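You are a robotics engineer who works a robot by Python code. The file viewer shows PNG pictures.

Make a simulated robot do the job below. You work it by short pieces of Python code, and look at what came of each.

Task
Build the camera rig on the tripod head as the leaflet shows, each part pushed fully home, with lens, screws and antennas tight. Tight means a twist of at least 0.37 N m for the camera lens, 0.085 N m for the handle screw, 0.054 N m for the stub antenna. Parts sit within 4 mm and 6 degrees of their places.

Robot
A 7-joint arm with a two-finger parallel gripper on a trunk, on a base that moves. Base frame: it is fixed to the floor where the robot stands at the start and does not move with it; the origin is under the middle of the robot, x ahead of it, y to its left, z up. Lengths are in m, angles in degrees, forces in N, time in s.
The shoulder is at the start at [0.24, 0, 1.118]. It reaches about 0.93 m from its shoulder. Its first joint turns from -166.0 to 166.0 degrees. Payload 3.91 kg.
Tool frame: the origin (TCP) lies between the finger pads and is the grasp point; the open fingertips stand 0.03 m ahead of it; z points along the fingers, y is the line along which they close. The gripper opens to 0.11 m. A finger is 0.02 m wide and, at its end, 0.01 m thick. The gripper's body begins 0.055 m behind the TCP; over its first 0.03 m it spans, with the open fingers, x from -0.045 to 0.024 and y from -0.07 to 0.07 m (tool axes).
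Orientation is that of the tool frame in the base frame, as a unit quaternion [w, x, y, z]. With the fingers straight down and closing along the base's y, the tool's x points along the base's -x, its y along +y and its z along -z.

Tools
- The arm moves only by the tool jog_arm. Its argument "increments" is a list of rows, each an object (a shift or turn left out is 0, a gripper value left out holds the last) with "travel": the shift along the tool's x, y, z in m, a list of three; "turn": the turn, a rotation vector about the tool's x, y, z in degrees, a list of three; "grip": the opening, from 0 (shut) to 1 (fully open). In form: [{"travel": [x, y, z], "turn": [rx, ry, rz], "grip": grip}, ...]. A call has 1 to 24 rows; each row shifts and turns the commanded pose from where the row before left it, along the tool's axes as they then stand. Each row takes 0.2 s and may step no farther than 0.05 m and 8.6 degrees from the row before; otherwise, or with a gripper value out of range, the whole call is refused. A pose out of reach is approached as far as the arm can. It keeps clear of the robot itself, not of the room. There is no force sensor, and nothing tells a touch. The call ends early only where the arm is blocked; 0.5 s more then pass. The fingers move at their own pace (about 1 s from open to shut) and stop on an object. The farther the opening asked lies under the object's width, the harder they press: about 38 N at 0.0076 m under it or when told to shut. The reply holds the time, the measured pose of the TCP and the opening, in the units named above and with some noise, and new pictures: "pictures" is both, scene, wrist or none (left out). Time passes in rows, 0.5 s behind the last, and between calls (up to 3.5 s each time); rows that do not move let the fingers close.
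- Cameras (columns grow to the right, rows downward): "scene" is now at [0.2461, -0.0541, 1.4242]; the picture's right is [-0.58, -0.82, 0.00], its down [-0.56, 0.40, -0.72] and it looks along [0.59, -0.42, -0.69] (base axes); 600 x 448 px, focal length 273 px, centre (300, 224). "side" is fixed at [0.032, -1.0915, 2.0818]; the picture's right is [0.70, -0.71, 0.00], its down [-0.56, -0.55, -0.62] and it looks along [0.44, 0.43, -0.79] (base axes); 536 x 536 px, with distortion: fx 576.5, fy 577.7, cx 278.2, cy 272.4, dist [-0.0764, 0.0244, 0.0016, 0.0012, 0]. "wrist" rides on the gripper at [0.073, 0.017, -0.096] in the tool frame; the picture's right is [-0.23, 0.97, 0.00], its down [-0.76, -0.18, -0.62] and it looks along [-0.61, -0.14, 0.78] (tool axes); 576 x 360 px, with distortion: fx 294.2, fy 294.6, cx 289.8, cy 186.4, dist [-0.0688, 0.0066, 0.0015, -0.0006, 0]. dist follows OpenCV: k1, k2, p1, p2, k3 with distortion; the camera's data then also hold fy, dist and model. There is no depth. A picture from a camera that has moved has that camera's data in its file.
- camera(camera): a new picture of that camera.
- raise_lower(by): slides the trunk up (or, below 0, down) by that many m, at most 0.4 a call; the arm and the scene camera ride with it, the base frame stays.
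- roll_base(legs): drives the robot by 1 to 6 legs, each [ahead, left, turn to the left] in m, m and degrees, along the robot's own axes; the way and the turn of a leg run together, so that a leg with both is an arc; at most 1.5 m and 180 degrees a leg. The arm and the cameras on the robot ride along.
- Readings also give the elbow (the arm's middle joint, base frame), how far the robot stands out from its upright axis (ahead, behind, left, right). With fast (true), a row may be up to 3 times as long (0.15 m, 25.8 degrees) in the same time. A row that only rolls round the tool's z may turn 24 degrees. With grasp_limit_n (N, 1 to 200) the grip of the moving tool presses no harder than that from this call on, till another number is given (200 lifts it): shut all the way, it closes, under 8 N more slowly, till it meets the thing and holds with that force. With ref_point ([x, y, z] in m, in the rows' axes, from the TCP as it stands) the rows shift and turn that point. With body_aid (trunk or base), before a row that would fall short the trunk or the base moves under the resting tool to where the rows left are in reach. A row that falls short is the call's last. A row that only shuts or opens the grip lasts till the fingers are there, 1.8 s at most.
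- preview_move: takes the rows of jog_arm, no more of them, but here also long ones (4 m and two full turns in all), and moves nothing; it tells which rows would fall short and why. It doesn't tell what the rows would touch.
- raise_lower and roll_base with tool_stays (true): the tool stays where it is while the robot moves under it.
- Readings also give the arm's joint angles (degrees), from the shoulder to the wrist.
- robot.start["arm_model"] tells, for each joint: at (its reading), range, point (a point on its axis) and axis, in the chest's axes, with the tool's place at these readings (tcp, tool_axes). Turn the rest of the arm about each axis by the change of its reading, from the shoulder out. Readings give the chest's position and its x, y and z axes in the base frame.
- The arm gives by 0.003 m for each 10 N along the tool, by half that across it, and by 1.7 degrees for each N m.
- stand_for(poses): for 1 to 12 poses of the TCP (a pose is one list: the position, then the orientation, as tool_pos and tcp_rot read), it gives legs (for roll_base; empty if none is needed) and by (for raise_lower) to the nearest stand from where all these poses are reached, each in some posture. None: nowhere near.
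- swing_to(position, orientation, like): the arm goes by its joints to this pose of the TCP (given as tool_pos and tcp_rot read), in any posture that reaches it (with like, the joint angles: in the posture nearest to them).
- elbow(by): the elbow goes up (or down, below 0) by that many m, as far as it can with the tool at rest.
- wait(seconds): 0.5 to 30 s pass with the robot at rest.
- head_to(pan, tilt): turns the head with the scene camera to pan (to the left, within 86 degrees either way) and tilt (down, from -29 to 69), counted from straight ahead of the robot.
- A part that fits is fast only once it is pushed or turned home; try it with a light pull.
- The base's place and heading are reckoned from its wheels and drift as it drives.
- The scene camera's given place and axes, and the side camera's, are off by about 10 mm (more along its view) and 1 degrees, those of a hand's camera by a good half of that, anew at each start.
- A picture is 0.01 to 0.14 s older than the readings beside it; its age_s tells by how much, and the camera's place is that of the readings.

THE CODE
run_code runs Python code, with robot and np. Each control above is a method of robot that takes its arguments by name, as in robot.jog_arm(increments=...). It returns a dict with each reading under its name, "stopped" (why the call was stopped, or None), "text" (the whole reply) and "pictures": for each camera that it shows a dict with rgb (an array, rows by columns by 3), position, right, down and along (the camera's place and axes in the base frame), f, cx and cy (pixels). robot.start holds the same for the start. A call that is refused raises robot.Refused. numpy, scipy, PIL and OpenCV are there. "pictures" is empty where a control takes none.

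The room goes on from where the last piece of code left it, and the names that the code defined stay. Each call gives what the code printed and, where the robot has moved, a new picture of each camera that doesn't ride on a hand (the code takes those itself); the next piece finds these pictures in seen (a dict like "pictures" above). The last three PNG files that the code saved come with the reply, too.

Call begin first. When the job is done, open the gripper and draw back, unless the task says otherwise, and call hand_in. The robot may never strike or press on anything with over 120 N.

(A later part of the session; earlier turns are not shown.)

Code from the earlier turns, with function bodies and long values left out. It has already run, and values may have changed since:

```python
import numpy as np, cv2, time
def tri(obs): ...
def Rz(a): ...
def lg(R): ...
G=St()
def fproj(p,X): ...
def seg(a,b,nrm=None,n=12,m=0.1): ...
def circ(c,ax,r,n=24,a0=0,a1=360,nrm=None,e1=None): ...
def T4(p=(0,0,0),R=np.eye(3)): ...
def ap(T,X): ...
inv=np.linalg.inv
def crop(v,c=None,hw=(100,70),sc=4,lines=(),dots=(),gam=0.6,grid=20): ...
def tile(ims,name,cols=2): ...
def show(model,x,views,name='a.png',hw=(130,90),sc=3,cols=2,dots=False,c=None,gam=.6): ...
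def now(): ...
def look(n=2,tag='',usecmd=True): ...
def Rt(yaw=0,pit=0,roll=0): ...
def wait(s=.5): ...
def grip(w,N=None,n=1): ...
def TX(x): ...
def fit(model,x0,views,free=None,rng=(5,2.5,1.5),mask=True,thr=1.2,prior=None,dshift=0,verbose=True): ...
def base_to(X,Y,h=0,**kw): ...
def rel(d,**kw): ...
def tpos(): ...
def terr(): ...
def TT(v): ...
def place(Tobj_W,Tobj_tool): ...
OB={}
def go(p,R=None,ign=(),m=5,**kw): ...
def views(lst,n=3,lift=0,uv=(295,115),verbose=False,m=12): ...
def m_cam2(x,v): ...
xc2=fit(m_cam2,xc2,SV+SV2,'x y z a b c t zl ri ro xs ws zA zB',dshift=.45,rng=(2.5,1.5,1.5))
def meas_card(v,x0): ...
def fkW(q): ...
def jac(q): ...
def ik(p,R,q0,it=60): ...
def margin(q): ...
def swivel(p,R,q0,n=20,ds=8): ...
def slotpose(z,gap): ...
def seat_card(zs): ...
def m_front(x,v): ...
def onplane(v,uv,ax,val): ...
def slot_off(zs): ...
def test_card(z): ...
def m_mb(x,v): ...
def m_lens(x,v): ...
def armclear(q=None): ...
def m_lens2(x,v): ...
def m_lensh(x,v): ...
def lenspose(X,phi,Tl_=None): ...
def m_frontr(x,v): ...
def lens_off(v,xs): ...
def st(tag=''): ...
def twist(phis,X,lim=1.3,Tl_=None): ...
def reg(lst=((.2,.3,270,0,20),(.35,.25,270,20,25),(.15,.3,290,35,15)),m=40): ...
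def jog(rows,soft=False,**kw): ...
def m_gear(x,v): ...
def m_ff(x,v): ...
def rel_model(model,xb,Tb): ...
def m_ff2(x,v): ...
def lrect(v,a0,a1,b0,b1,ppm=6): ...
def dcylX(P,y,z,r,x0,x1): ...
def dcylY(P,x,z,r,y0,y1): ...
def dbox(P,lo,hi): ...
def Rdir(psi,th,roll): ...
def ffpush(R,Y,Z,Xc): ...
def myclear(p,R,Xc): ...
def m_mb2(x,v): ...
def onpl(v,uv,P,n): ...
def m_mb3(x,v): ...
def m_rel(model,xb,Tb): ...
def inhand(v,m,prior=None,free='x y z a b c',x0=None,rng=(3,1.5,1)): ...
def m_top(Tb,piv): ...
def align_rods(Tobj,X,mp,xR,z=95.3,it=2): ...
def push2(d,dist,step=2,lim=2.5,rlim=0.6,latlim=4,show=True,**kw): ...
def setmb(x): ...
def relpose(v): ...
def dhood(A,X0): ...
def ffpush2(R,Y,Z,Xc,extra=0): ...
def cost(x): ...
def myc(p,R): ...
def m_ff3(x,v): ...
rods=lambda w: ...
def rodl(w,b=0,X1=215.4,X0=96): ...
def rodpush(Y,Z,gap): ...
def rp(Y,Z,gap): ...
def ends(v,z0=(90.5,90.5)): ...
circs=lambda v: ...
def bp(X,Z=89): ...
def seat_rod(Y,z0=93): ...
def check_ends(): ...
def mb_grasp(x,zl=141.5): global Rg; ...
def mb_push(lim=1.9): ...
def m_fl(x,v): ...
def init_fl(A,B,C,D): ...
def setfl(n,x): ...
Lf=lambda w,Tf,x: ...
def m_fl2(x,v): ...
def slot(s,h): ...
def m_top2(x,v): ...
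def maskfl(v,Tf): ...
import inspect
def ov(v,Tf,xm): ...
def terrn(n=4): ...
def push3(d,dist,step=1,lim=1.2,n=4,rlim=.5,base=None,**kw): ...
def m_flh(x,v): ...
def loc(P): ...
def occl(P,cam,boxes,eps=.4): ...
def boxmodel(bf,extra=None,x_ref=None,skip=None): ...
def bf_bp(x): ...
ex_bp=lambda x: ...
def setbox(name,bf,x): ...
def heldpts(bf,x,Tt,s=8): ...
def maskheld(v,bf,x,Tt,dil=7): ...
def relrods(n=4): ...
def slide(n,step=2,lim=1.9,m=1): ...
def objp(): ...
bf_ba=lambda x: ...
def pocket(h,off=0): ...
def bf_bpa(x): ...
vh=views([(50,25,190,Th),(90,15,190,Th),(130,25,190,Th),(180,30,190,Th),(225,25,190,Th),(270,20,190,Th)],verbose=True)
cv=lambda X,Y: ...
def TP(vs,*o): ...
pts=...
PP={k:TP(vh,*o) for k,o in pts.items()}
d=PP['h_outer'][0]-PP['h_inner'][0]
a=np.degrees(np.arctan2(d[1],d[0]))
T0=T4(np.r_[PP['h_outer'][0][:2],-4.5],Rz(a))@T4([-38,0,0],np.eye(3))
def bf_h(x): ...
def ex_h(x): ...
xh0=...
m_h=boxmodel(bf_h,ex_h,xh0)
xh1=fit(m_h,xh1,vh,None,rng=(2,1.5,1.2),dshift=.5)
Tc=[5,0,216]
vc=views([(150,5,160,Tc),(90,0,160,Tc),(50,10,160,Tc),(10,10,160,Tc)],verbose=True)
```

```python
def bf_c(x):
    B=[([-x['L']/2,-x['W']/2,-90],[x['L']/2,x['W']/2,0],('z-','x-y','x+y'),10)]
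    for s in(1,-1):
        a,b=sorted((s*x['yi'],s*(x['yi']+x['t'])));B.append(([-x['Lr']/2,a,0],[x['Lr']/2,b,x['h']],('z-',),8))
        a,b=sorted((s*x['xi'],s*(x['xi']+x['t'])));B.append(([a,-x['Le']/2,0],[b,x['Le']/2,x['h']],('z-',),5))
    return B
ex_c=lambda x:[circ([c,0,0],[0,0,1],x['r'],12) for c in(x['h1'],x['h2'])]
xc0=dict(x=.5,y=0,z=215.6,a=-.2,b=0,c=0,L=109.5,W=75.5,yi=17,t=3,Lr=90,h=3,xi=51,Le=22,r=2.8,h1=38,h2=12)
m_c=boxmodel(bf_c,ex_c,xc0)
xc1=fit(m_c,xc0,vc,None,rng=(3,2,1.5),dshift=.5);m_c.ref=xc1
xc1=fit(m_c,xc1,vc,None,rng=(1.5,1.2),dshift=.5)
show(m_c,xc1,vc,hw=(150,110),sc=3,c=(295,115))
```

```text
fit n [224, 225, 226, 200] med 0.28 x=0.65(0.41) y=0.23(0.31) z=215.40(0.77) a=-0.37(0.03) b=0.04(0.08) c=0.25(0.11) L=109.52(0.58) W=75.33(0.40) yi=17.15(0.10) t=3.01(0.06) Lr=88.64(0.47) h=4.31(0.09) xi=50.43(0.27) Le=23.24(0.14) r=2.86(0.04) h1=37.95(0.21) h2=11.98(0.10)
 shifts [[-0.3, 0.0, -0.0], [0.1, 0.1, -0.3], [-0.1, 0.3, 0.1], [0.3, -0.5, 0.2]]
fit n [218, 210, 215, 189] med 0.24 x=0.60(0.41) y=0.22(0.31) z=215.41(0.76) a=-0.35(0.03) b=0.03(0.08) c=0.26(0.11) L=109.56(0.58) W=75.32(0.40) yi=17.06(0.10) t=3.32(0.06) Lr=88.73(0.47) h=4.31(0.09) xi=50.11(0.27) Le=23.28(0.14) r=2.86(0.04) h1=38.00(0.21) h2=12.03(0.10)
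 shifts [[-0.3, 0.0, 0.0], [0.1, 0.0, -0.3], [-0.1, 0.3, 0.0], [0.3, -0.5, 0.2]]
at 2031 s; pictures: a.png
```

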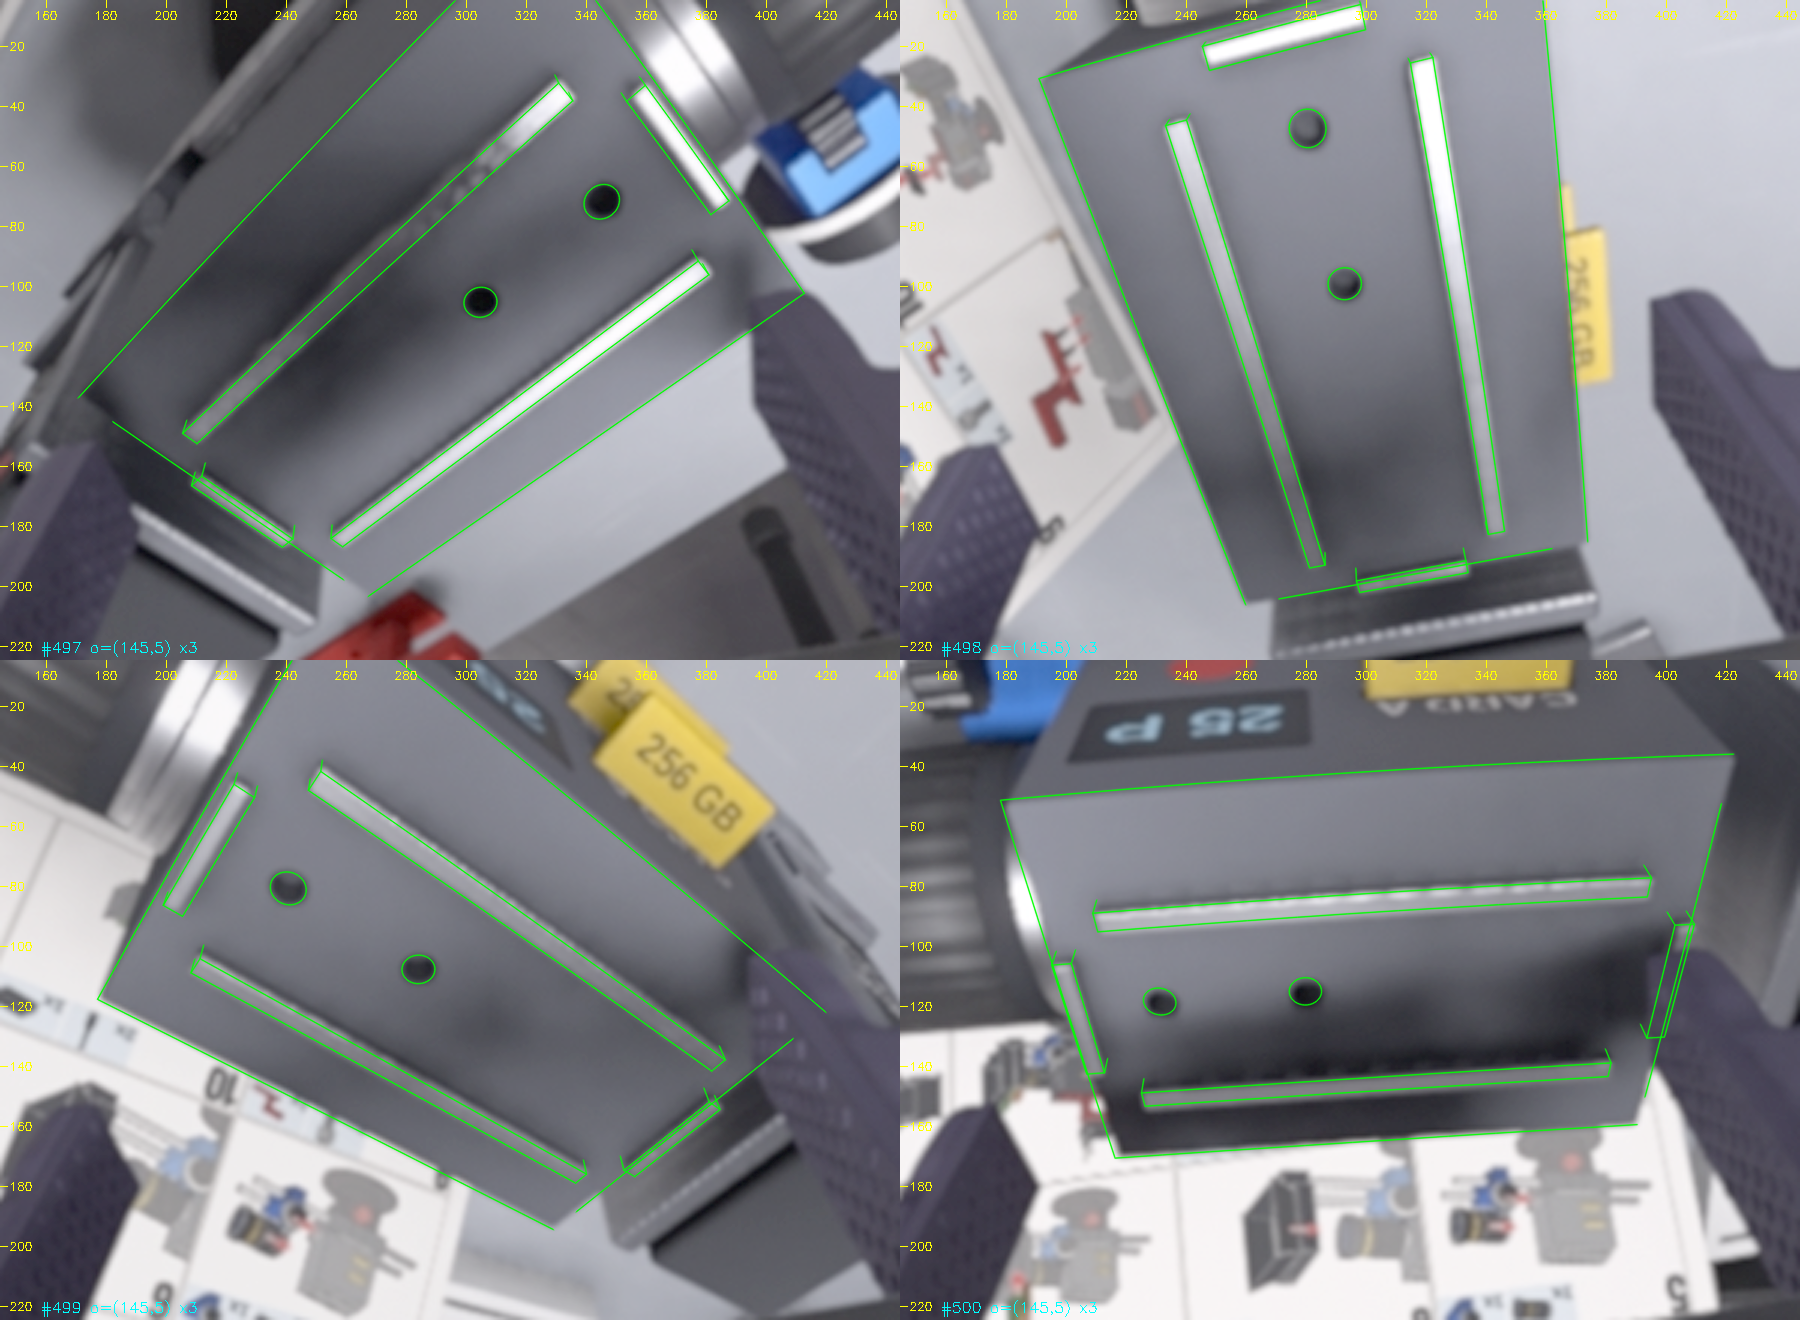

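```python
m_c.ref=xc1;grip(50)
go([-50,-60,330],Rt(90));go([-200,-170,300],Rt(180));
Th=TX(xh1);Rg=Rt(xh1['a']+90);pg=ap(Th,[-17.5,0,66])-Rg[:,1]*.4
go(pg+[0,0,110],Rg);go(pg+[0,0,50],Rg,step=15);wait();v1=look(3)
xh2=fit(m_h,xh1,[v1],'x y a',rng=(3,1.5))
Th=TX(xh2);pg=ap(Th,[-17.5,0,66])-Rg[:,1]*.4
grip(40);go(pg,Rg,step=10,m=3);wait();st();v1=look(3)
grip(10,N=10,n=6);wait();grip(0,N=45,n=3);wait();st();v2=look(3)
xh3=fit(m_h,xh2,[v1],'x y a',rng=(2,1.5));xh4=fit(m_h,xh3,[v2],'x y a',rng=(2,1.5))
show(m_h,xh4,[v1,v2],hw=(150,130),sc=3,c=(290,130))
```

```text
fit n [173] med 0.44 x=-251.34(0.08) y=-216.64(0.06) a=178.73(0.10)
 t 2047.2 p [-234.4 -216.7   63.6] err [-0.5  0.7  1.8] [-0.1 -0.2 -0.3] w 40.0 q [ -97.   97.  118.  116.   96.   62. -107.] elb [-301. -529.  437.] (140, 'fore', 'ha_3')
 t 2051.9 p [-234.4 -216.7   63.7] err [-0.5  0.7  1.9] [-0.2 -0.1 -0.3] w 25.7 q [ -97.   97.  118.  116.   96.   62. -107.] elb [-301. -528.  437.] (140, 'fore', 'ha_3')
fit n [120] med 0.39 x=-251.93(0.08) y=-217.15(0.05) a=178.48(0.09)
fit n [72] med 0.37 x=-252.04(0.09) y=-216.62(0.07) a=178.19(0.16)
at 2052 s; pictures: scene, side, a.png
```

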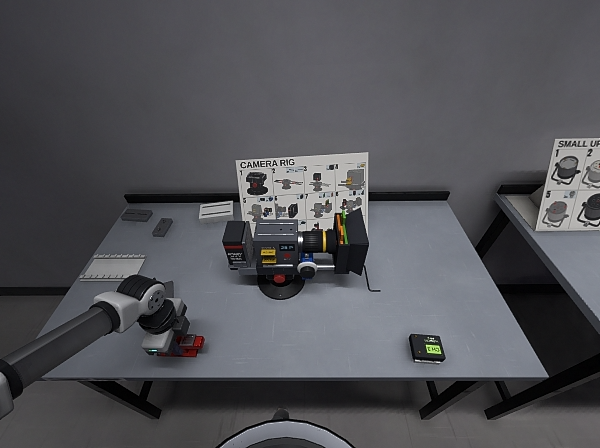

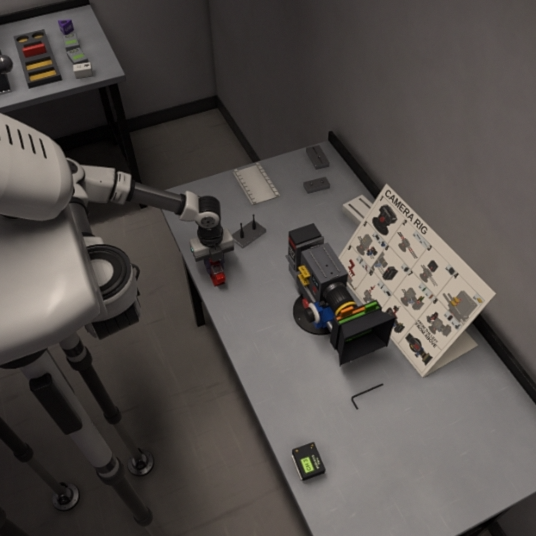

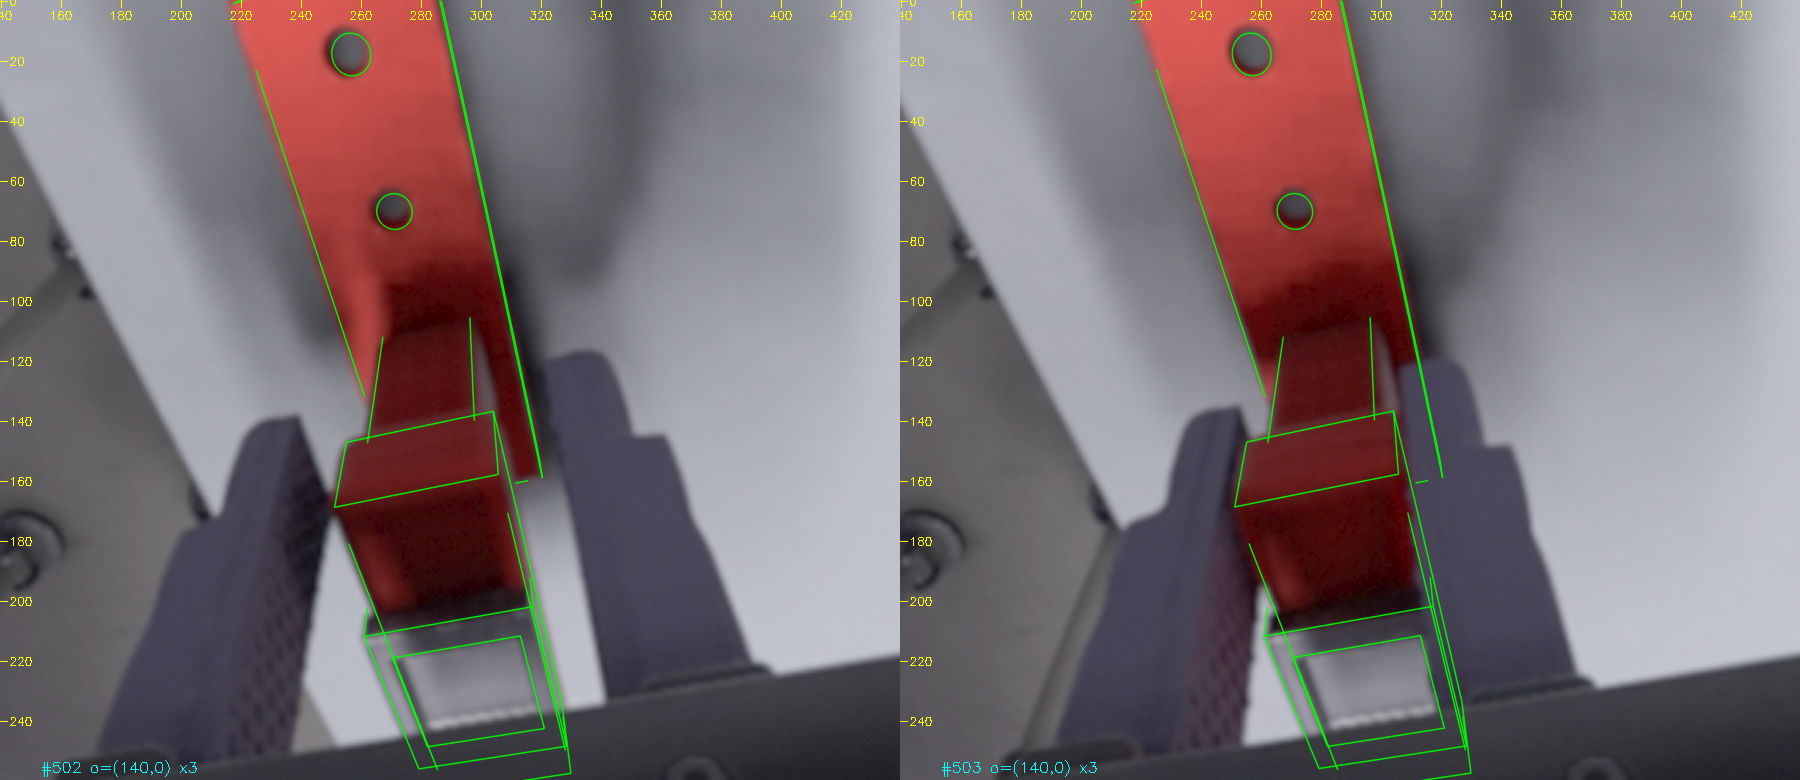

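```python
Tha0=inv(TT(v2))@TX(xh4);print(Tha0.round(3));vgrab=v2
for k in [k for k in OB if k.startswith('ha_')]: OB.pop(k)
rel([0,0,30],step=8);G.held=heldpts(bf_h,xh4,Tha0);rel([0,20,200],step=20);wait(1);st();v=look(4)
def bf_h2(x): return bf_h(x)[:1]+[(lo,hi,('x','y','z'),2) for lo,hi,_,_ in bf_h(x)[1:]]
m_hh=boxmodel(bf_h2,ex_h,dict(xh4,x=0,y=0,z=0,a=0,b=0,c=0));m_hh.T=lambda x,v:TT(v)@Tha0@TX(x)
xh0=dict(m_hh.ref);pr={'z':(0,.3),'b':(0,.3),'c':(0,.3)}
xha=fit(m_hh,xh0,[dict(vgrab)],'x y z a b c',rng=(2,1.5),prior=pr)
xhb=fit(m_hh,xh0,[v],'x y z a b c',rng=(2,1.5),prior=pr)
Tha=Tha0@TX(xhb);print(Tha.round(3))
go([-150,-130,340],Rt(180));go([-40,-40,350],Rt(100))
Tct=TX(dict(xc1,c=0.1,b=0));vs=[]
for h in(40,20,8):
    p,R=place(Tct@T4([0,0,h],np.eye(3)),Tha);go(p,R,step=12,m=2);wait(1);st();v=look(3);maskheld(v,bf_h,xh4,Tha,5);vs.append(v)
    x=fit(m_c,xc1,[v],'x y a',rng=(2,1.5,1.2));print(ap(inv(TX(x))@TT(v)@Tha,[0,0,0]).round(2),lg((inv(TX(x))@TT(v)@Tha)[:3,:3]).round(2))
show(m_c,x,vs,hw=(100,110),sc=3,c=(290,110),cols=3,dots=True)
```

```text
[[ 1.    -0.    -0.002 18.115]
 [-0.    -1.    -0.003  0.369]
 [-0.002  0.003 -1.    67.118]
 [ 0.     0.     0.     1.   ]]
 t 2056.9 p [-233.8 -197.3  292. ] err [0.1 0.1 0.2] [-0.2 -0.  -0.2] w 25.7 q [-102.  111.   90.  116.   71.   82. -100.] elb [-277. -554.  539.] (282, 'fore', 'ba_0')
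fit n [54] med 0.48 x=0.70(0.28) y=-0.32(0.11) z=1.10(0.38) a=0.38(0.23) b=-0.00(0.29) c=-0.25(0.24)
fit n [50] med 0.23 x=0.94(0.16) y=-0.24(0.09) z=1.18(0.35) a=-0.36(0.18) b=-0.31(0.54) c=0.06(0.20)
[[ 1.     0.006 -0.007 19.049]
 [ 0.006 -1.    -0.002  0.602]
 [-0.007  0.002 -1.    65.934]
 [ 0.     0.     0.     1.   ]]
 t 2065.9 p [-16.4   1.1 320.8] err [ 1.5  0.5 -0.6] [ 0.   0.1 -0.2] w 25.7 q [-57.  99.  82.  96.  80.  97.  50.] elb [-220. -294.  476.] (237, 'fore', 'body')
fit n [33] med 0.18 x=0.50(0.45) y=0.57(0.07) a=-0.25(0.17)
[ 0.8   0.37 39.58] [-0.16  0.06 -0.27]
 t 2067.6 p [-17.2  -0.9 301.1] err [ 0.8 -1.3 -0.3] [-0.   0.1 -0.2] w 25.7 q [-58.  98.  84.  98.  82.  95.  49.] elb [-223. -296.  467.] (221, 'fore', 'body')
fit n [24] med 0.15 x=2.23(49.99) y=0.01(0.26) a=-0.30(0.19)
[-1.41 -0.39 19.7 ] [-0.19  0.07 -0.12]
 t 2069.2 p [-17.2   0.6 290. ] err [0.7 0.  0.5] [-0.   0.1 -0.2] w 25.7 q [-58.  97.  84.  98.  83.  94.  49.] elb [-224. -295.  461.] (210, 'fore', 'body')
fit n [33] med 0.20 x=0.30(0.11) y=0.75(0.08) a=-0.13(0.18)
[0.35 0.07 8.59] [-0.12  0.11 -0.35]
at 2069 s; pictures: scene, side, a.png
```

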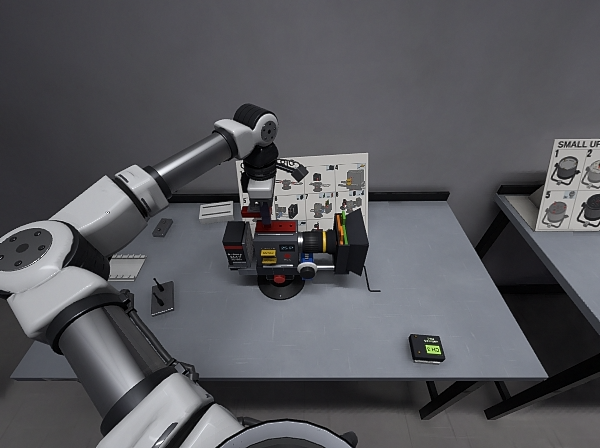

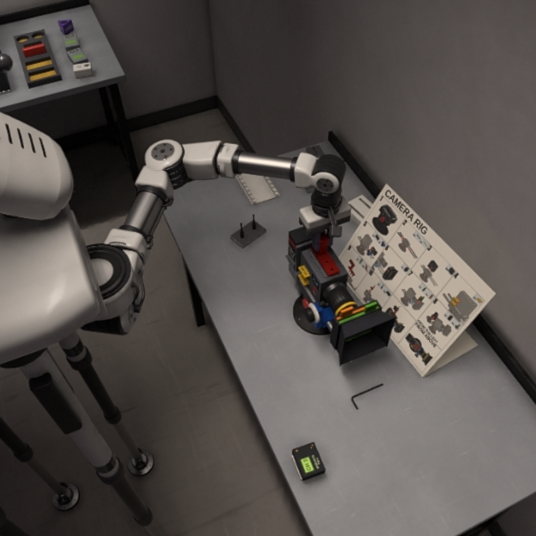

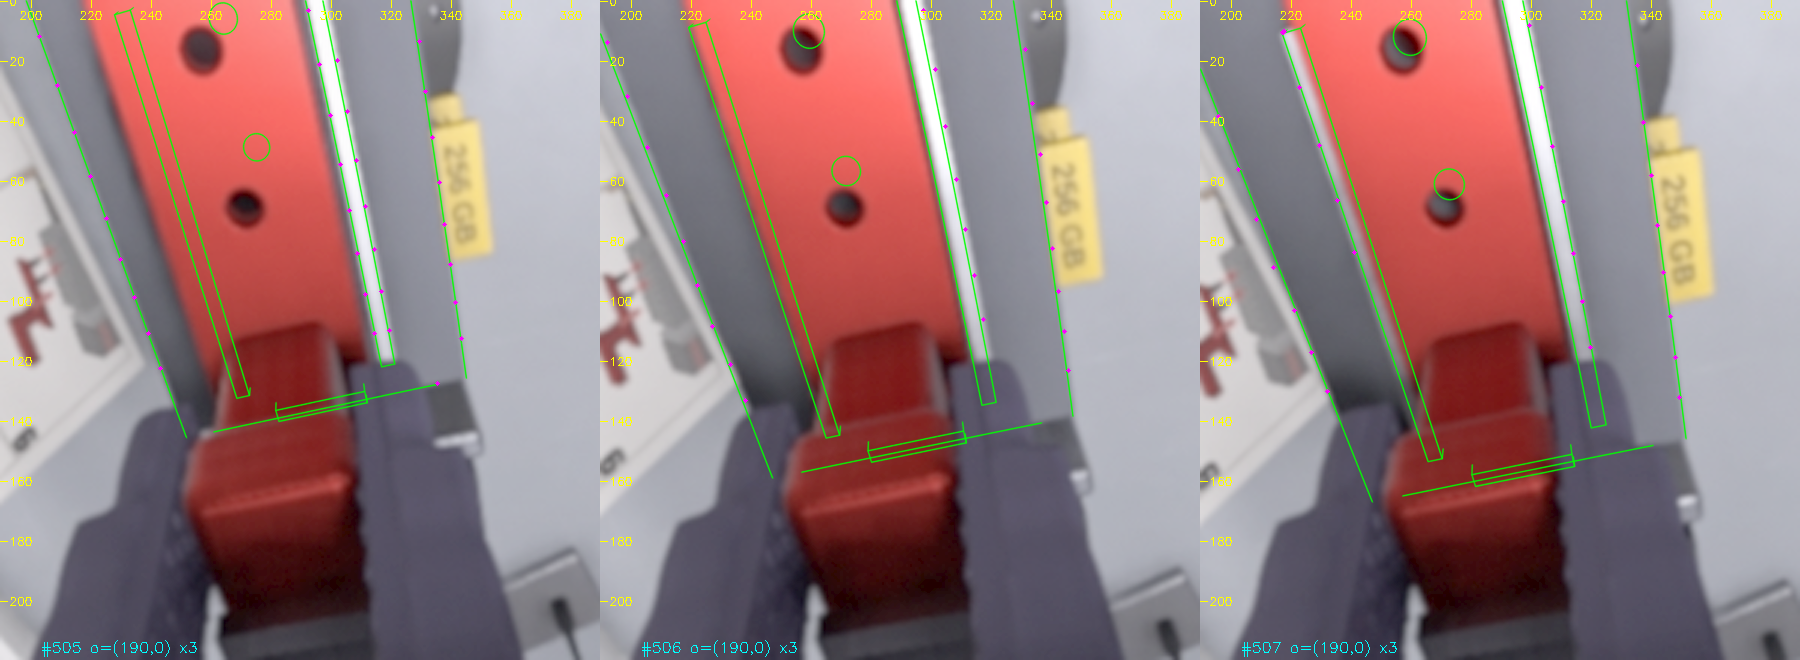

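```python
G.ign=('held:body',)
p,R=place(Tct@T4([-0.3,0,7],Rz(.25)),Tha);go(p,R,step=4,m=1)
ok=push2([0,0,-1],14,step=1,lim=3.2,rlim=.6,m=1);wait(.5)
v=look(4,usecmd=False);maskheld(v,bf_h,xh4,Tha,5)
x=fit(m_c,xc1,[v],'x y a',rng=(2,1.5,1.2));print(ap(inv(TX(x))@TT(v)@Tha,[0,0,0]).round(2),lg((inv(TX(x))@TT(v)@Tha)[:3,:3]).round(2))
L=[fproj(v,ap(TT(v)@Tha,circ([c_,0,0],[0,0,1],2.8)['line'])) for c_ in(38,12)]
tile([crop(v,(265,45),(50,45),9,gam=.5),crop(v,(265,45),(50,45),9,L,gam=.5)],'a.png')
```

```text
s 1.0 at [-18.    0.7 287.5] lag 0.1 lat [0.3 0.2 0. ] drot [ 0.   0.  -0.1] w 25.7
s 2.0 at [-18.3  -0.2 288. ] lag 1.6 lat [-0.  -0.7  0. ] drot [ 0.2 -0.  -0. ] w 25.7
s 3.0 at [-18.9   0.5 287.3] lag 1.8 lat [-0.6  0.1  0. ] drot [-0.2  0.2 -0. ] w 25.7
s 4.0 at [-18.2   0.6 287.2] lag 2.7 lat [0.1 0.1 0. ] drot [-0.1  0.2 -0. ] w 25.7
s 5.0 at [-17.9   1.1 286.5] lag 3.0 lat [0.4 0.6 0. ] drot [-0.1  0.2  0. ] w 25.7
s 6.0 at [-18.    1.3 286.9] lag 4.4 lat [0.3 0.8 0. ] drot [-0.2  0.5 -0.1] w 25.7
fit n [40] med 0.20 x=0.33(0.09) y=0.95(0.07) a=-0.24(0.17)
[-0.27 -0.06  5.2 ] [-0.36  0.51  0.27]
at 2073 s; pictures: scene, side, a.png
```

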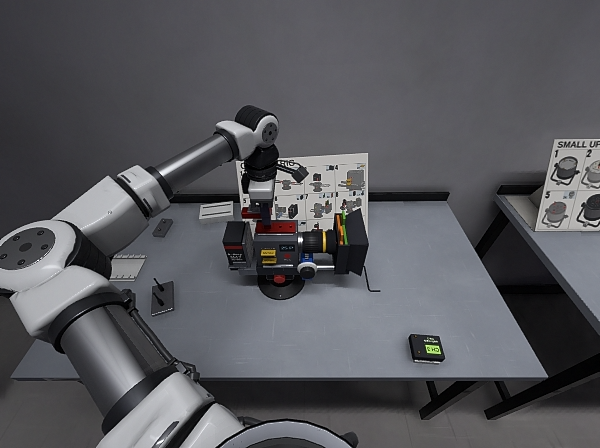

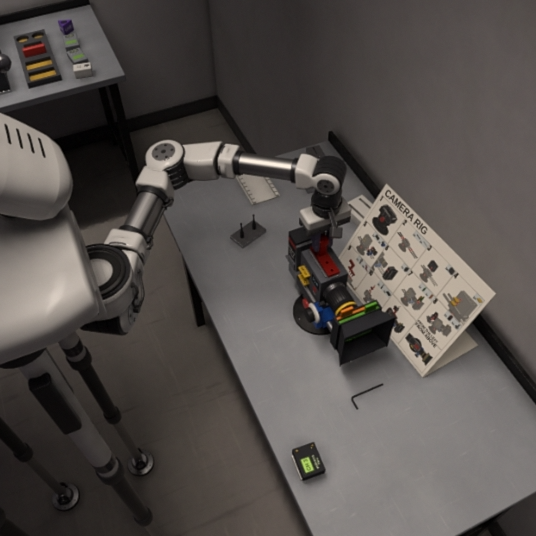

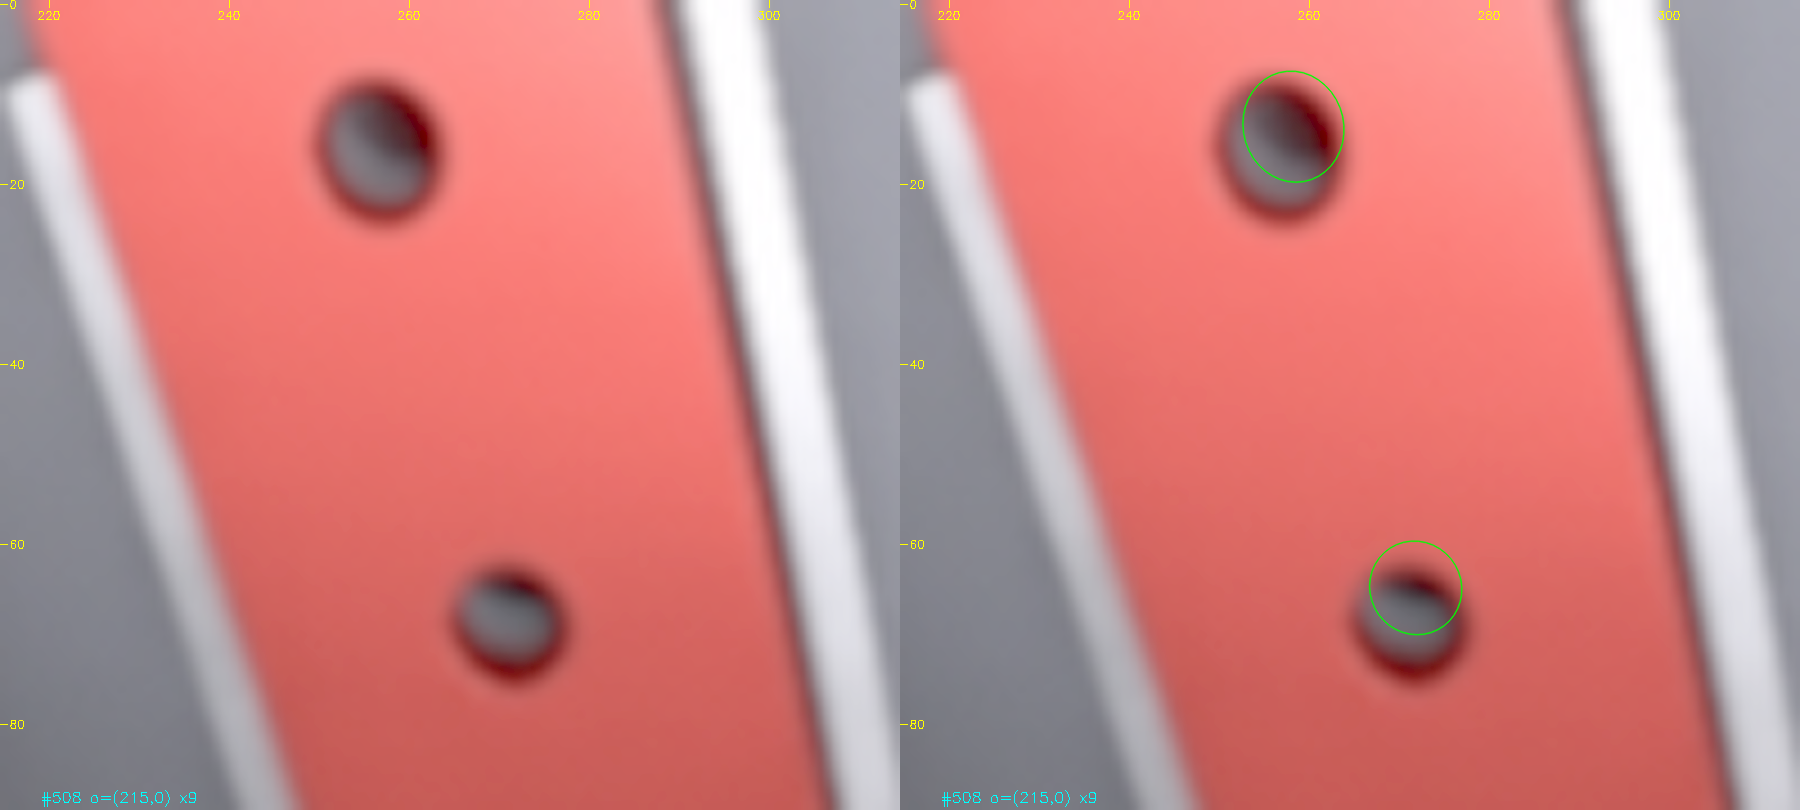

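```python
rel([0,0,6],free=False,step=2,m=1);rel([1.2,0,0],m=1)
ok=push2([0,0,-1],14,step=1,lim=3.2,rlim=.6,m=1);wait(.5)
v=look(4,usecmd=False);maskheld(v,bf_h,xh4,Tha,5)
x=fit(m_c,xc1,[v],'x y a',rng=(2,1.5,1.2));print(ap(inv(TX(x))@TT(v)@Tha,[0,0,0]).round(2),lg((inv(TX(x))@TT(v)@Tha)[:3,:3]).round(2))
L=[fproj(v,ap(TT(v)@Tha,circ([c_,0,0],[0,0,1],2.8)['line'])) for c_ in(38,12)]
tile([crop(v,(265,45),(50,45),9,gam=.5),crop(v,(265,45),(50,45),9,L,gam=.5)],'a.png')
```

```text
s 1.0 at [-17.2   0.7 287.2] lag -0.3 lat [-0.1  0.2  0. ] drot [-0. -0. -0.] w 25.7
s 2.0 at [-17.2   0.7 287.2] lag 0.7 lat [-0.2  0.2  0. ] drot [-0. -0. -0.] w 25.7
s 3.0 at [-16.6   0.2 286.1] lag 0.6 lat [ 0.4 -0.3  0. ] drot [ 0.1 -0.2  0. ] w 25.7
s 4.0 at [-17.2   0.4 286.9] lag 2.4 lat [-0.1 -0.1  0. ] drot [ 0.2 -0.3 -0.1] w 25.7
s 5.0 at [-18.8   0.3 286.1] lag 2.6 lat [-1.7 -0.2  0. ] drot [ 0.3 -0.8 -0. ] w 25.7
fit n [36] med 0.18 x=-0.20(0.11) y=0.27(0.07) a=-0.23(0.15)
[0.83 0.11 4.71] [ 0.16 -0.8   0.26]
at 2077 s; pictures: scene, side, a.png
```

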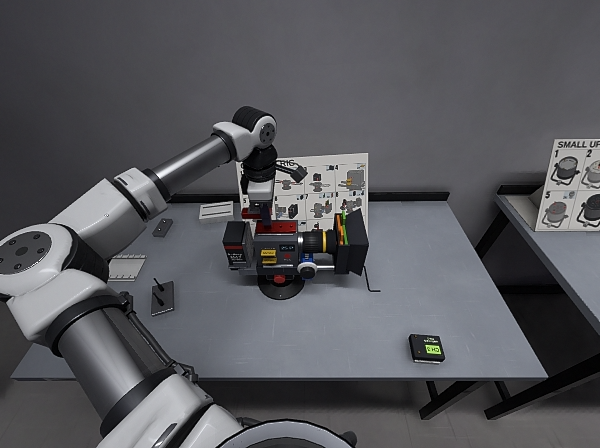

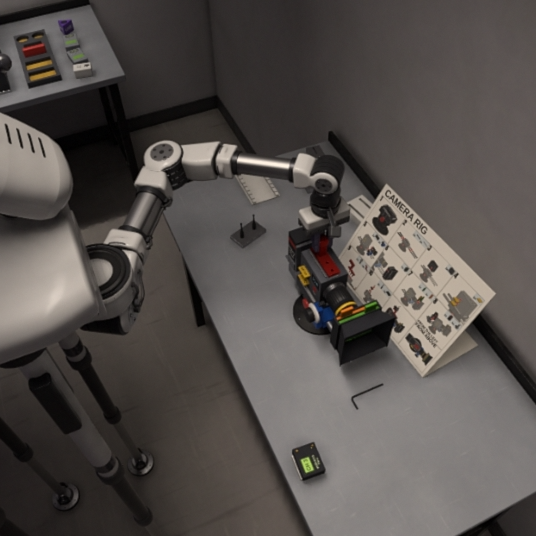

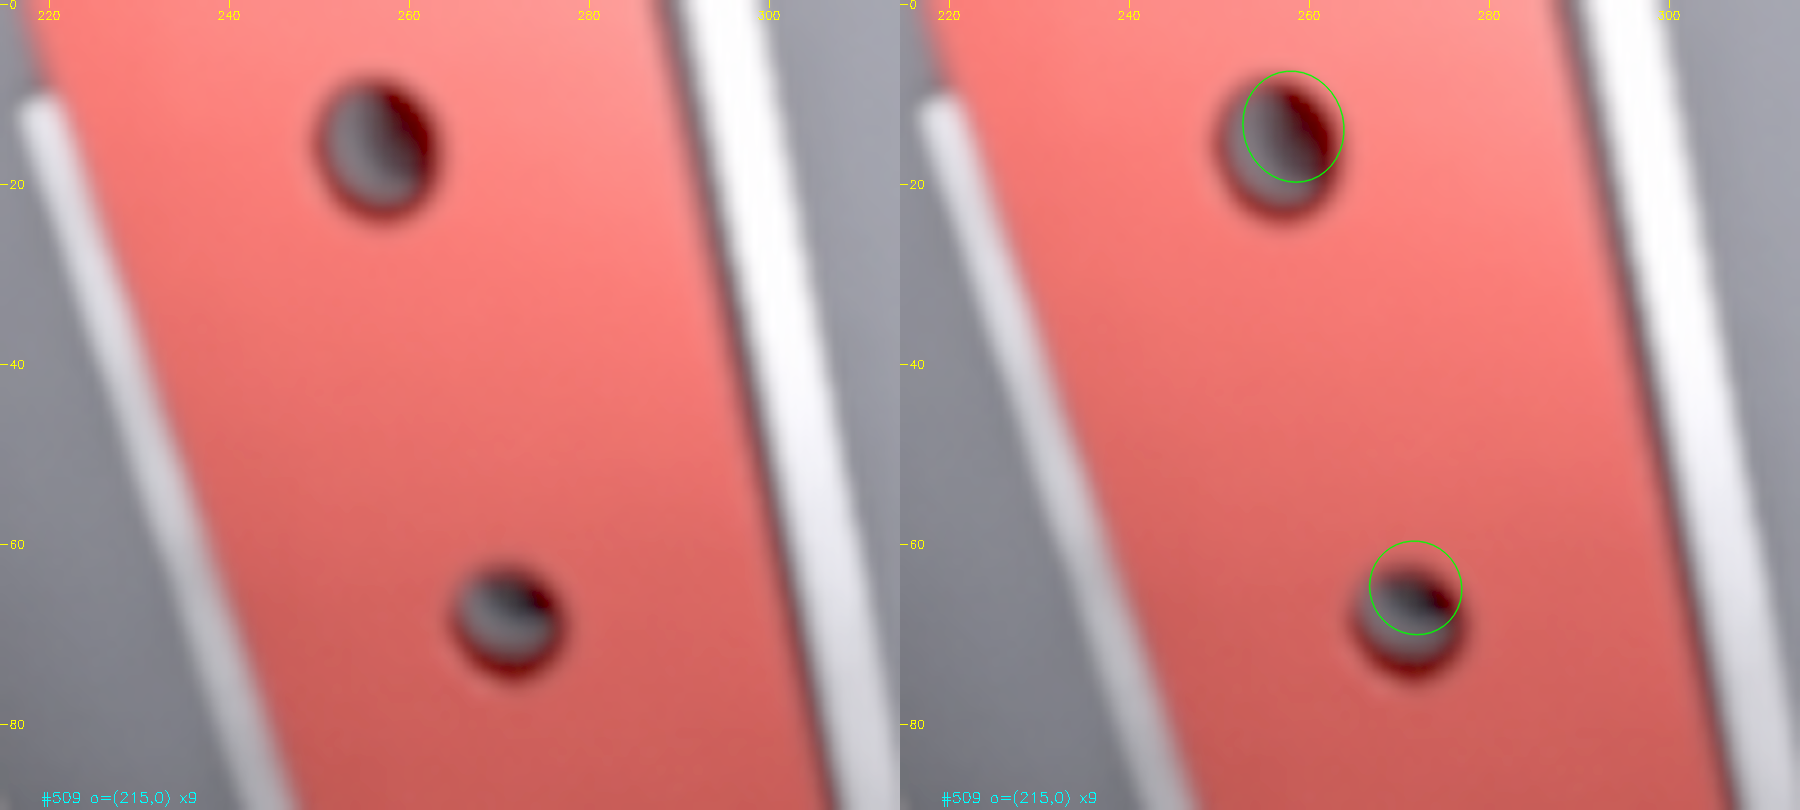

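```python
rel([0,0,1],free=False,step=2,m=1)
for i in range(6):
    rel([-.5,0,0],free=False,step=2,m=1);wait();e,r=terr();print(G.p.round(1),'at',(G.p+e).round(1),'e',e.round(1),'r',r.round(2))
    if r[1]>-0.15: break
v=look(4,usecmd=False);maskheld(v,bf_h,xh4,Tha,5)
x=fit(m_c,xc1,[v],'x y a',rng=(2,1.5,1.2));print(ap(inv(TX(x))@TT(v)@Tha,[0,0,0]).round(2),lg((inv(TX(x))@TT(v)@Tha)[:3,:3]).round(2))
```

```text
[-17.6   0.5 284.5] at [-18.8   0.3 285.9] e [-1.2 -0.1  1.5] r [ 0.24 -0.73  0.11]
[-18.1   0.5 284.5] at [-18.9   0.3 285.9] e [-0.8 -0.2  1.5] r [ 0.24 -0.74  0.11]
[-18.6   0.5 284.5] at [-18.9   0.3 285.9] e [-0.3 -0.2  1.5] r [ 0.24 -0.73  0.11]
[-19.1   0.5 284.5] at [-18.5   0.4 283.5] e [ 0.5 -0.1 -1. ] r [ 0.1  -0.24  0.04]
[-19.6   0.5 284.5] at [-18.6   0.5 283.5] e [ 1.  0. -1.] r [ 0.07 -0.28  0.05]
[-20.1   0.5 284.5] at [-18.8   1.1 283.6] e [ 1.3  0.6 -0.9] r [-0.03 -0.43 -0.01]
fit n [39] med 0.18 x=0.49(0.09) y=0.80(0.07) a=-0.26(0.16)
[-0.23 -0.03  2.26] [-0.18 -0.46  0.14]
at 2082 s; pictures: scene, side
```

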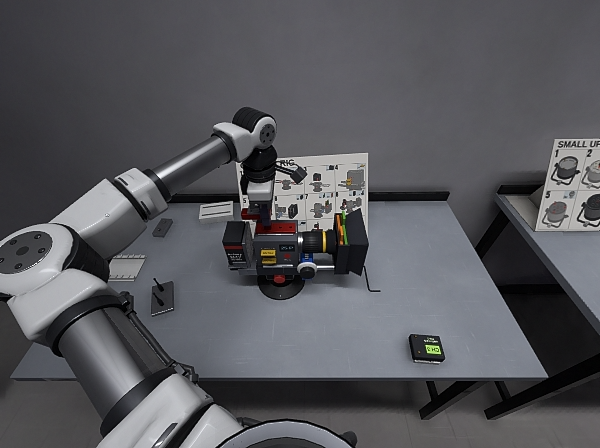

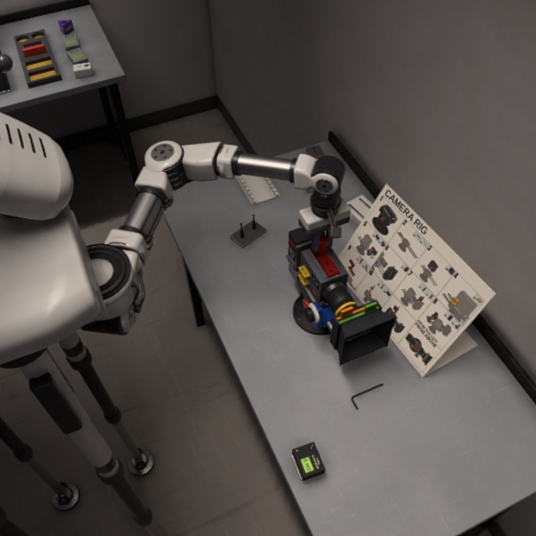

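```python
rel([2.1,0,0],free=False,step=2,m=1)
ok=push2([0,0,-1],12,step=1.5,lim=5.5,rlim=.8,m=1);wait(.5)
v=look(4,usecmd=False);maskheld(v,bf_h,xh4,Tha,5)
x=fit(m_c,xc1,[v],'x y a',rng=(2,1.5,1.2));print(ap(inv(TX(x))@TT(v)@Tha,[0,0,0]).round(2),lg((inv(TX(x))@TT(v)@Tha)[:3,:3]).round(2))
v0=v;pH=G.p.copy();pH[2]=tpos()[0][2]
go(pH,free=False,step=3,m=1);wait();st();go(pH+[0,0,2.5],free=False,step=2,m=1);wait();st();v1=look(4,usecmd=False)
tile([crop(w,(290,70),(75,70),6,gam=.5) for w in(v0,v1)],'a.png')
```

```text
s 1.5 at [-17.7   0.4 283. ] lag 0.1 lat [ 0.3 -0.1  0. ] drot [0.1 0.2 0.1] w 25.7
s 3.0 at [-17.9   0.6 282.4] lag 0.9 lat [0.1 0.1 0. ] drot [ 0.1  0.1 -0. ] w 25.7
s 4.5 at [-17.9   0.5 282.4] lag 2.4 lat [0.1 0.  0. ] drot [ 0.1  0.1 -0. ] w 25.7
s 6.0 at [-17.9   0.6 282.4] lag 3.9 lat [0.1 0.1 0. ] drot [ 0.1  0.1 -0. ] w 25.7
s 7.5 at [-17.9   0.5 282.4] lag 5.4 lat [0.1 0.1 0. ] drot [0.1 0.1 0. ] w 25.7
s 9.0 at [-17.9   0.5 282.4] lag 6.9 lat [ 0. -0.  0.] drot [0.2 0.1 0. ] w 25.7
fit n [42] med 0.19 x=1.03(0.09) y=0.43(0.07) a=-0.42(0.16)
[-0.18 -0.03  0.93] [-0.07 -0.15  0.4 ]
 t 2086.9 p [-17.6   0.1 282.1] err [ 0.4 -0.4 -0.3] [-0.  -0.1  0.1] w 25.7 q [-58.  97.  85.  98.  83.  94.  49.] elb [-224. -295.  460.] (207, 'fore', 'body')
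 t 2088.1 p [-17.5   0.2 282.6] err [ 0.4 -0.3 -2.3] [-0.1  0.   0.2] w 25.7 q [-58.  97.  85.  98.  83.  94.  49.] elb [-224. -295.  460.] (206, 'fore', 'body')
at 2088 s; pictures: scene, side, a.png
```

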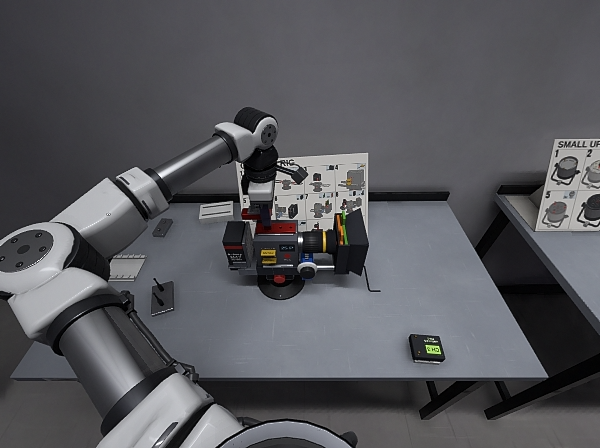

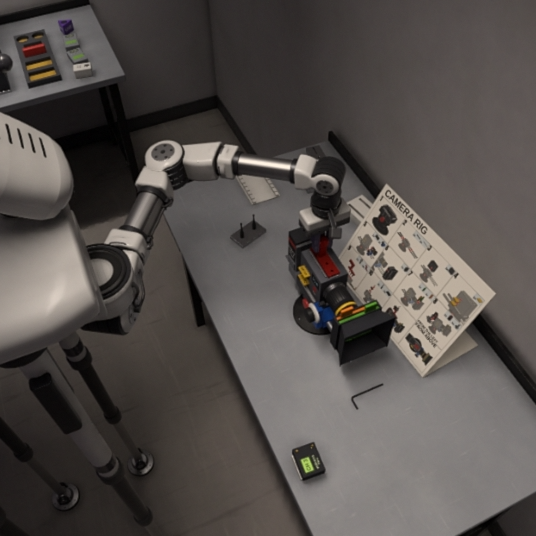

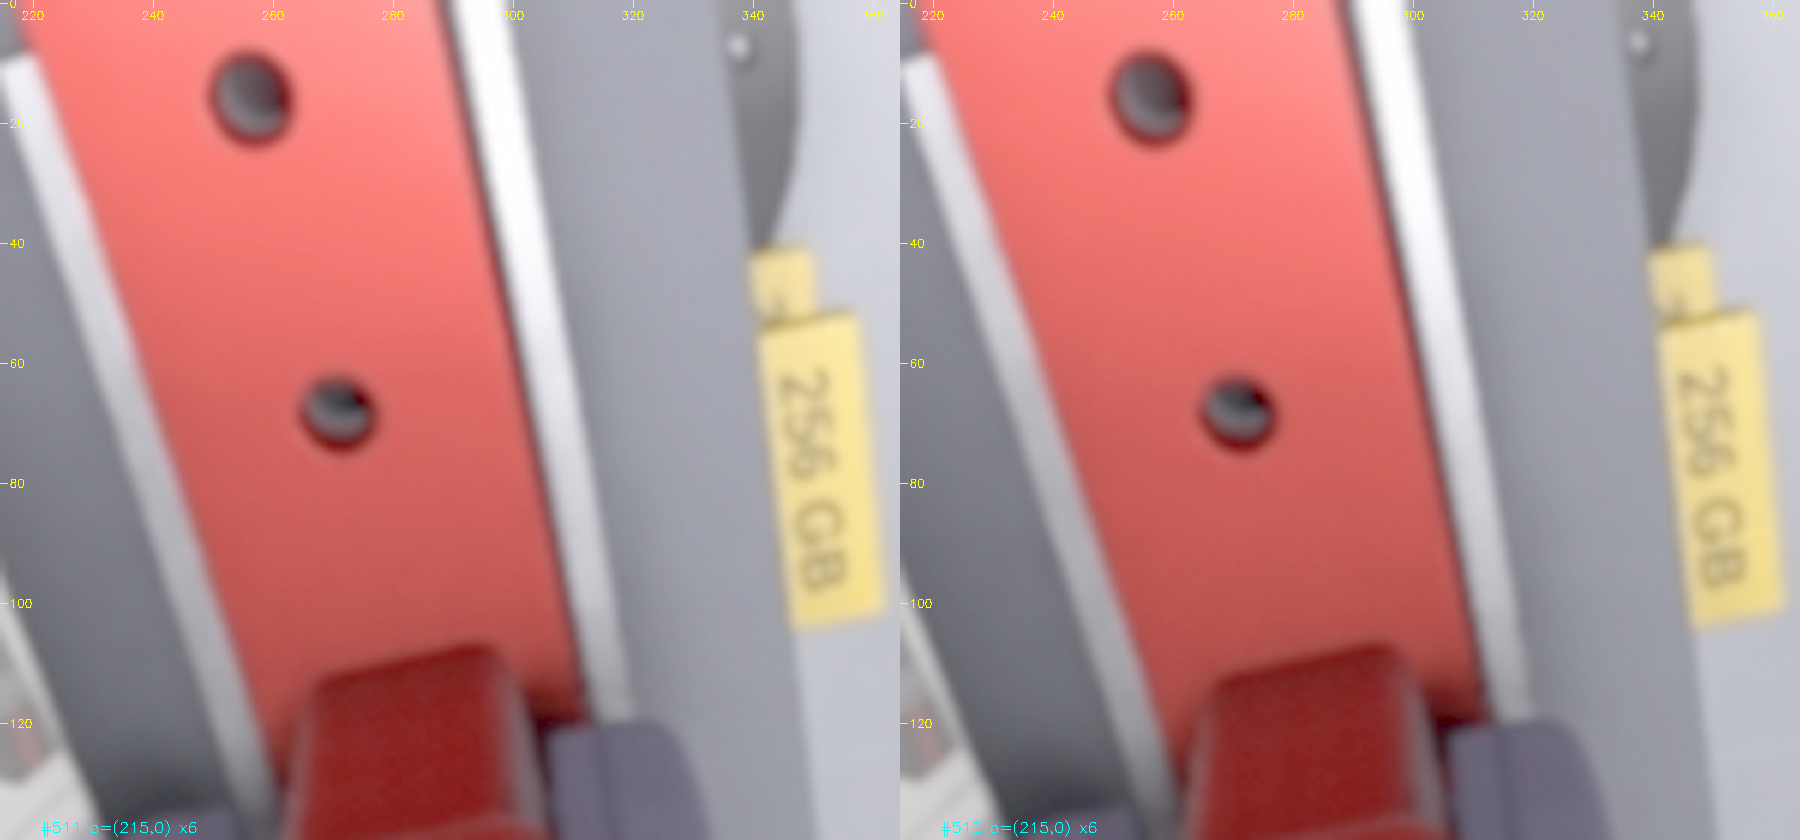

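```python
go(pH+[0,0,-.5],free=False,step=2,m=1);grip(32);wait();grip(45);G.held=None;G.ign=()
xhm=dict(xh1,x=xc1['x'],y=xc1['y'],z=215.6,a=xc1['a'],Wg=26);setbox('ha',bf_h,xhm)
rel([0,0,70],step=12,m=2);st()
go([0,-120,370],Rt(40,10));go([60,-200,370],Rt(15,10));grip(110)
base_to(-230,-650);st()
reg();st()
```

```text
t 2092.7 p [-16.4   2.2 351.5] err [ 1.4  1.5 -0.3] [ 0.  -0.   0.1] w 44.6 q [-57. 102.  80.  95.  78.  99.  50.] elb [-216. -294.  494.] (201, 'fore', 'ha_3')
base [-229.3 -651.3   -0.5] shoulder [-231. -411.  413.]
 t 2101.7 p [-228.7  -95.7  369.2] err [ 0.2  0.4 -0.3] [0.  0.1 0. ] w 110.0 q [-70. 102.  63. 138.  72.  98.  94.] elb [-548. -262.  501.] (284, 'fore', 'ha_2')
drift [-2.27 -0.41] 0.362 [468, 374, 283]
[[ 0.13 -0.13  0.47  0.07  0.06 -0.03]
 [ 0.29  0.03 -0.18  0.02  0.04  0.04]
 [-0.66  0.1   0.42  0.05  0.05 -0.01]]
base [-227.4 -653.1   -0.2]
 t 2109.6 p [-33.3 144.8 324.6] err [-0.1  1.8 -1.1] [-0.2  0.   0. ] w 110.0 q [-20. 103.  88.  86.  92.  96.  79.] elb [-319.  -73.  495.] (174, 'fore', 'ha_3')
at 2110 s; pictures: scene, side
```

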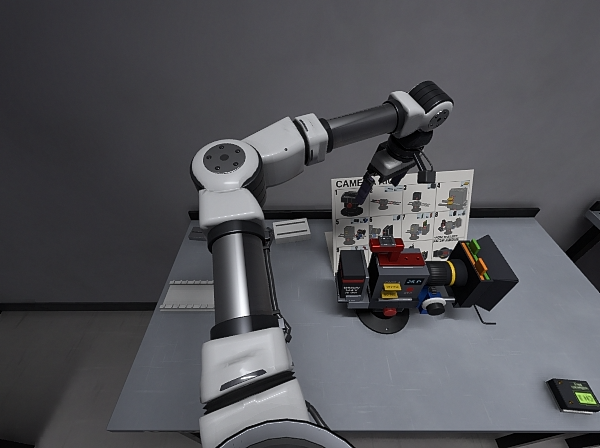

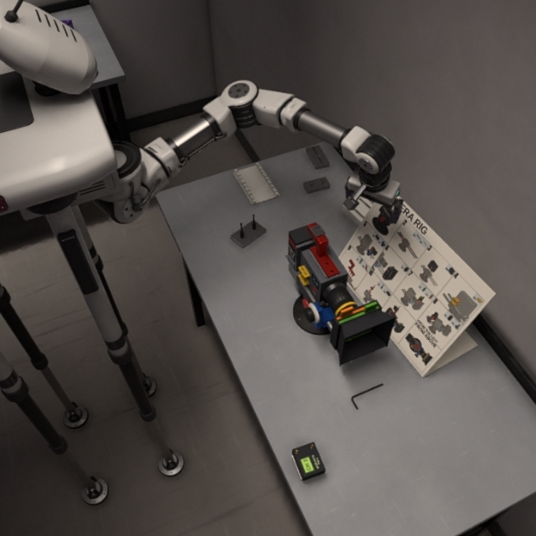

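```python
print(OB['screws'][1:],inv(OB['screws'][0])[:3,3])
go([-200,80,340],Rt(35,15));go([-420,170,200],Rt(35,15));grip(60)
Ts=[-455,210,15]
vsr=views([(20,15,165,Ts),(60,25,165,Ts),(110,30,165,Ts),(160,15,165,Ts),(60,45,165,Ts),(15,45,165,Ts)],verbose=True)
tile([crop(v,(295,115),(75,75),4,gam=.6) for v in vsr],'w.png',3)
```

```text
(array([-24. , -47.5,  -4.5]), array([24. , 47.5, 23.5])) [-455.  208.    0.]
d=173 t 2117.3 p [-445.6  200.2   72.4] err [-1.2 -0.7  1.1] [ 0.2 -0.2  0.1] w 60.3 q [-58.  80. 100.  75. 108.  67. 138.] elb [-509. -193.  347.] (174, 'fore', 'wall')
d=173 t 2119.5 p [-433.4  206.1   67.7] err [-0.5  0.7 -0.5] [-0.1  0.1  0.1] w 60.3 q [-51.  79. 101.  76. 124.  77.  87.] elb [-482. -164.  343.] (161, 'fore', 'wall')
d=181 t 2122.3 p [-427.6  227.4   72.1] err [-1.   0.2  1.2] [-0.3 -0.1 -0. ] w 60.3 q [-28.  77.  96.  38. 118.  93.  57.] elb [-362.  -86.  335.] (62, 'fore', 'wall')
160 15 [-457.491   223.7908   71.1085] would fall short: row 2 (row 2: the arm is stretched; short by 0.015 m and 26.0 degrees; the last pose is in reach with the trunk moved by -0.1 m; wit
d=197 t 2125.0 p [-400.   184.4   66.5] err [-0.3  0.4  0.5] [-0.1 -0.   0.2] w 60.3 q [-48.  84. 113.  89. 140.  82.  64.] elb [-473. -152.  358.] (102, 'fore', 'ba_0')
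d=197 t 2127.5 p [-434.4  153.    66.1] err [-0.1  0.4  0.1] [-0.1  0.1  0.2] w 60.3 q [-67.  93. 124. 104. 153.  42.  87.] elb [-550. -245.  413.] (90, 'fore', 'ants')
at 2127 s; pictures: scene, side, w.png
```

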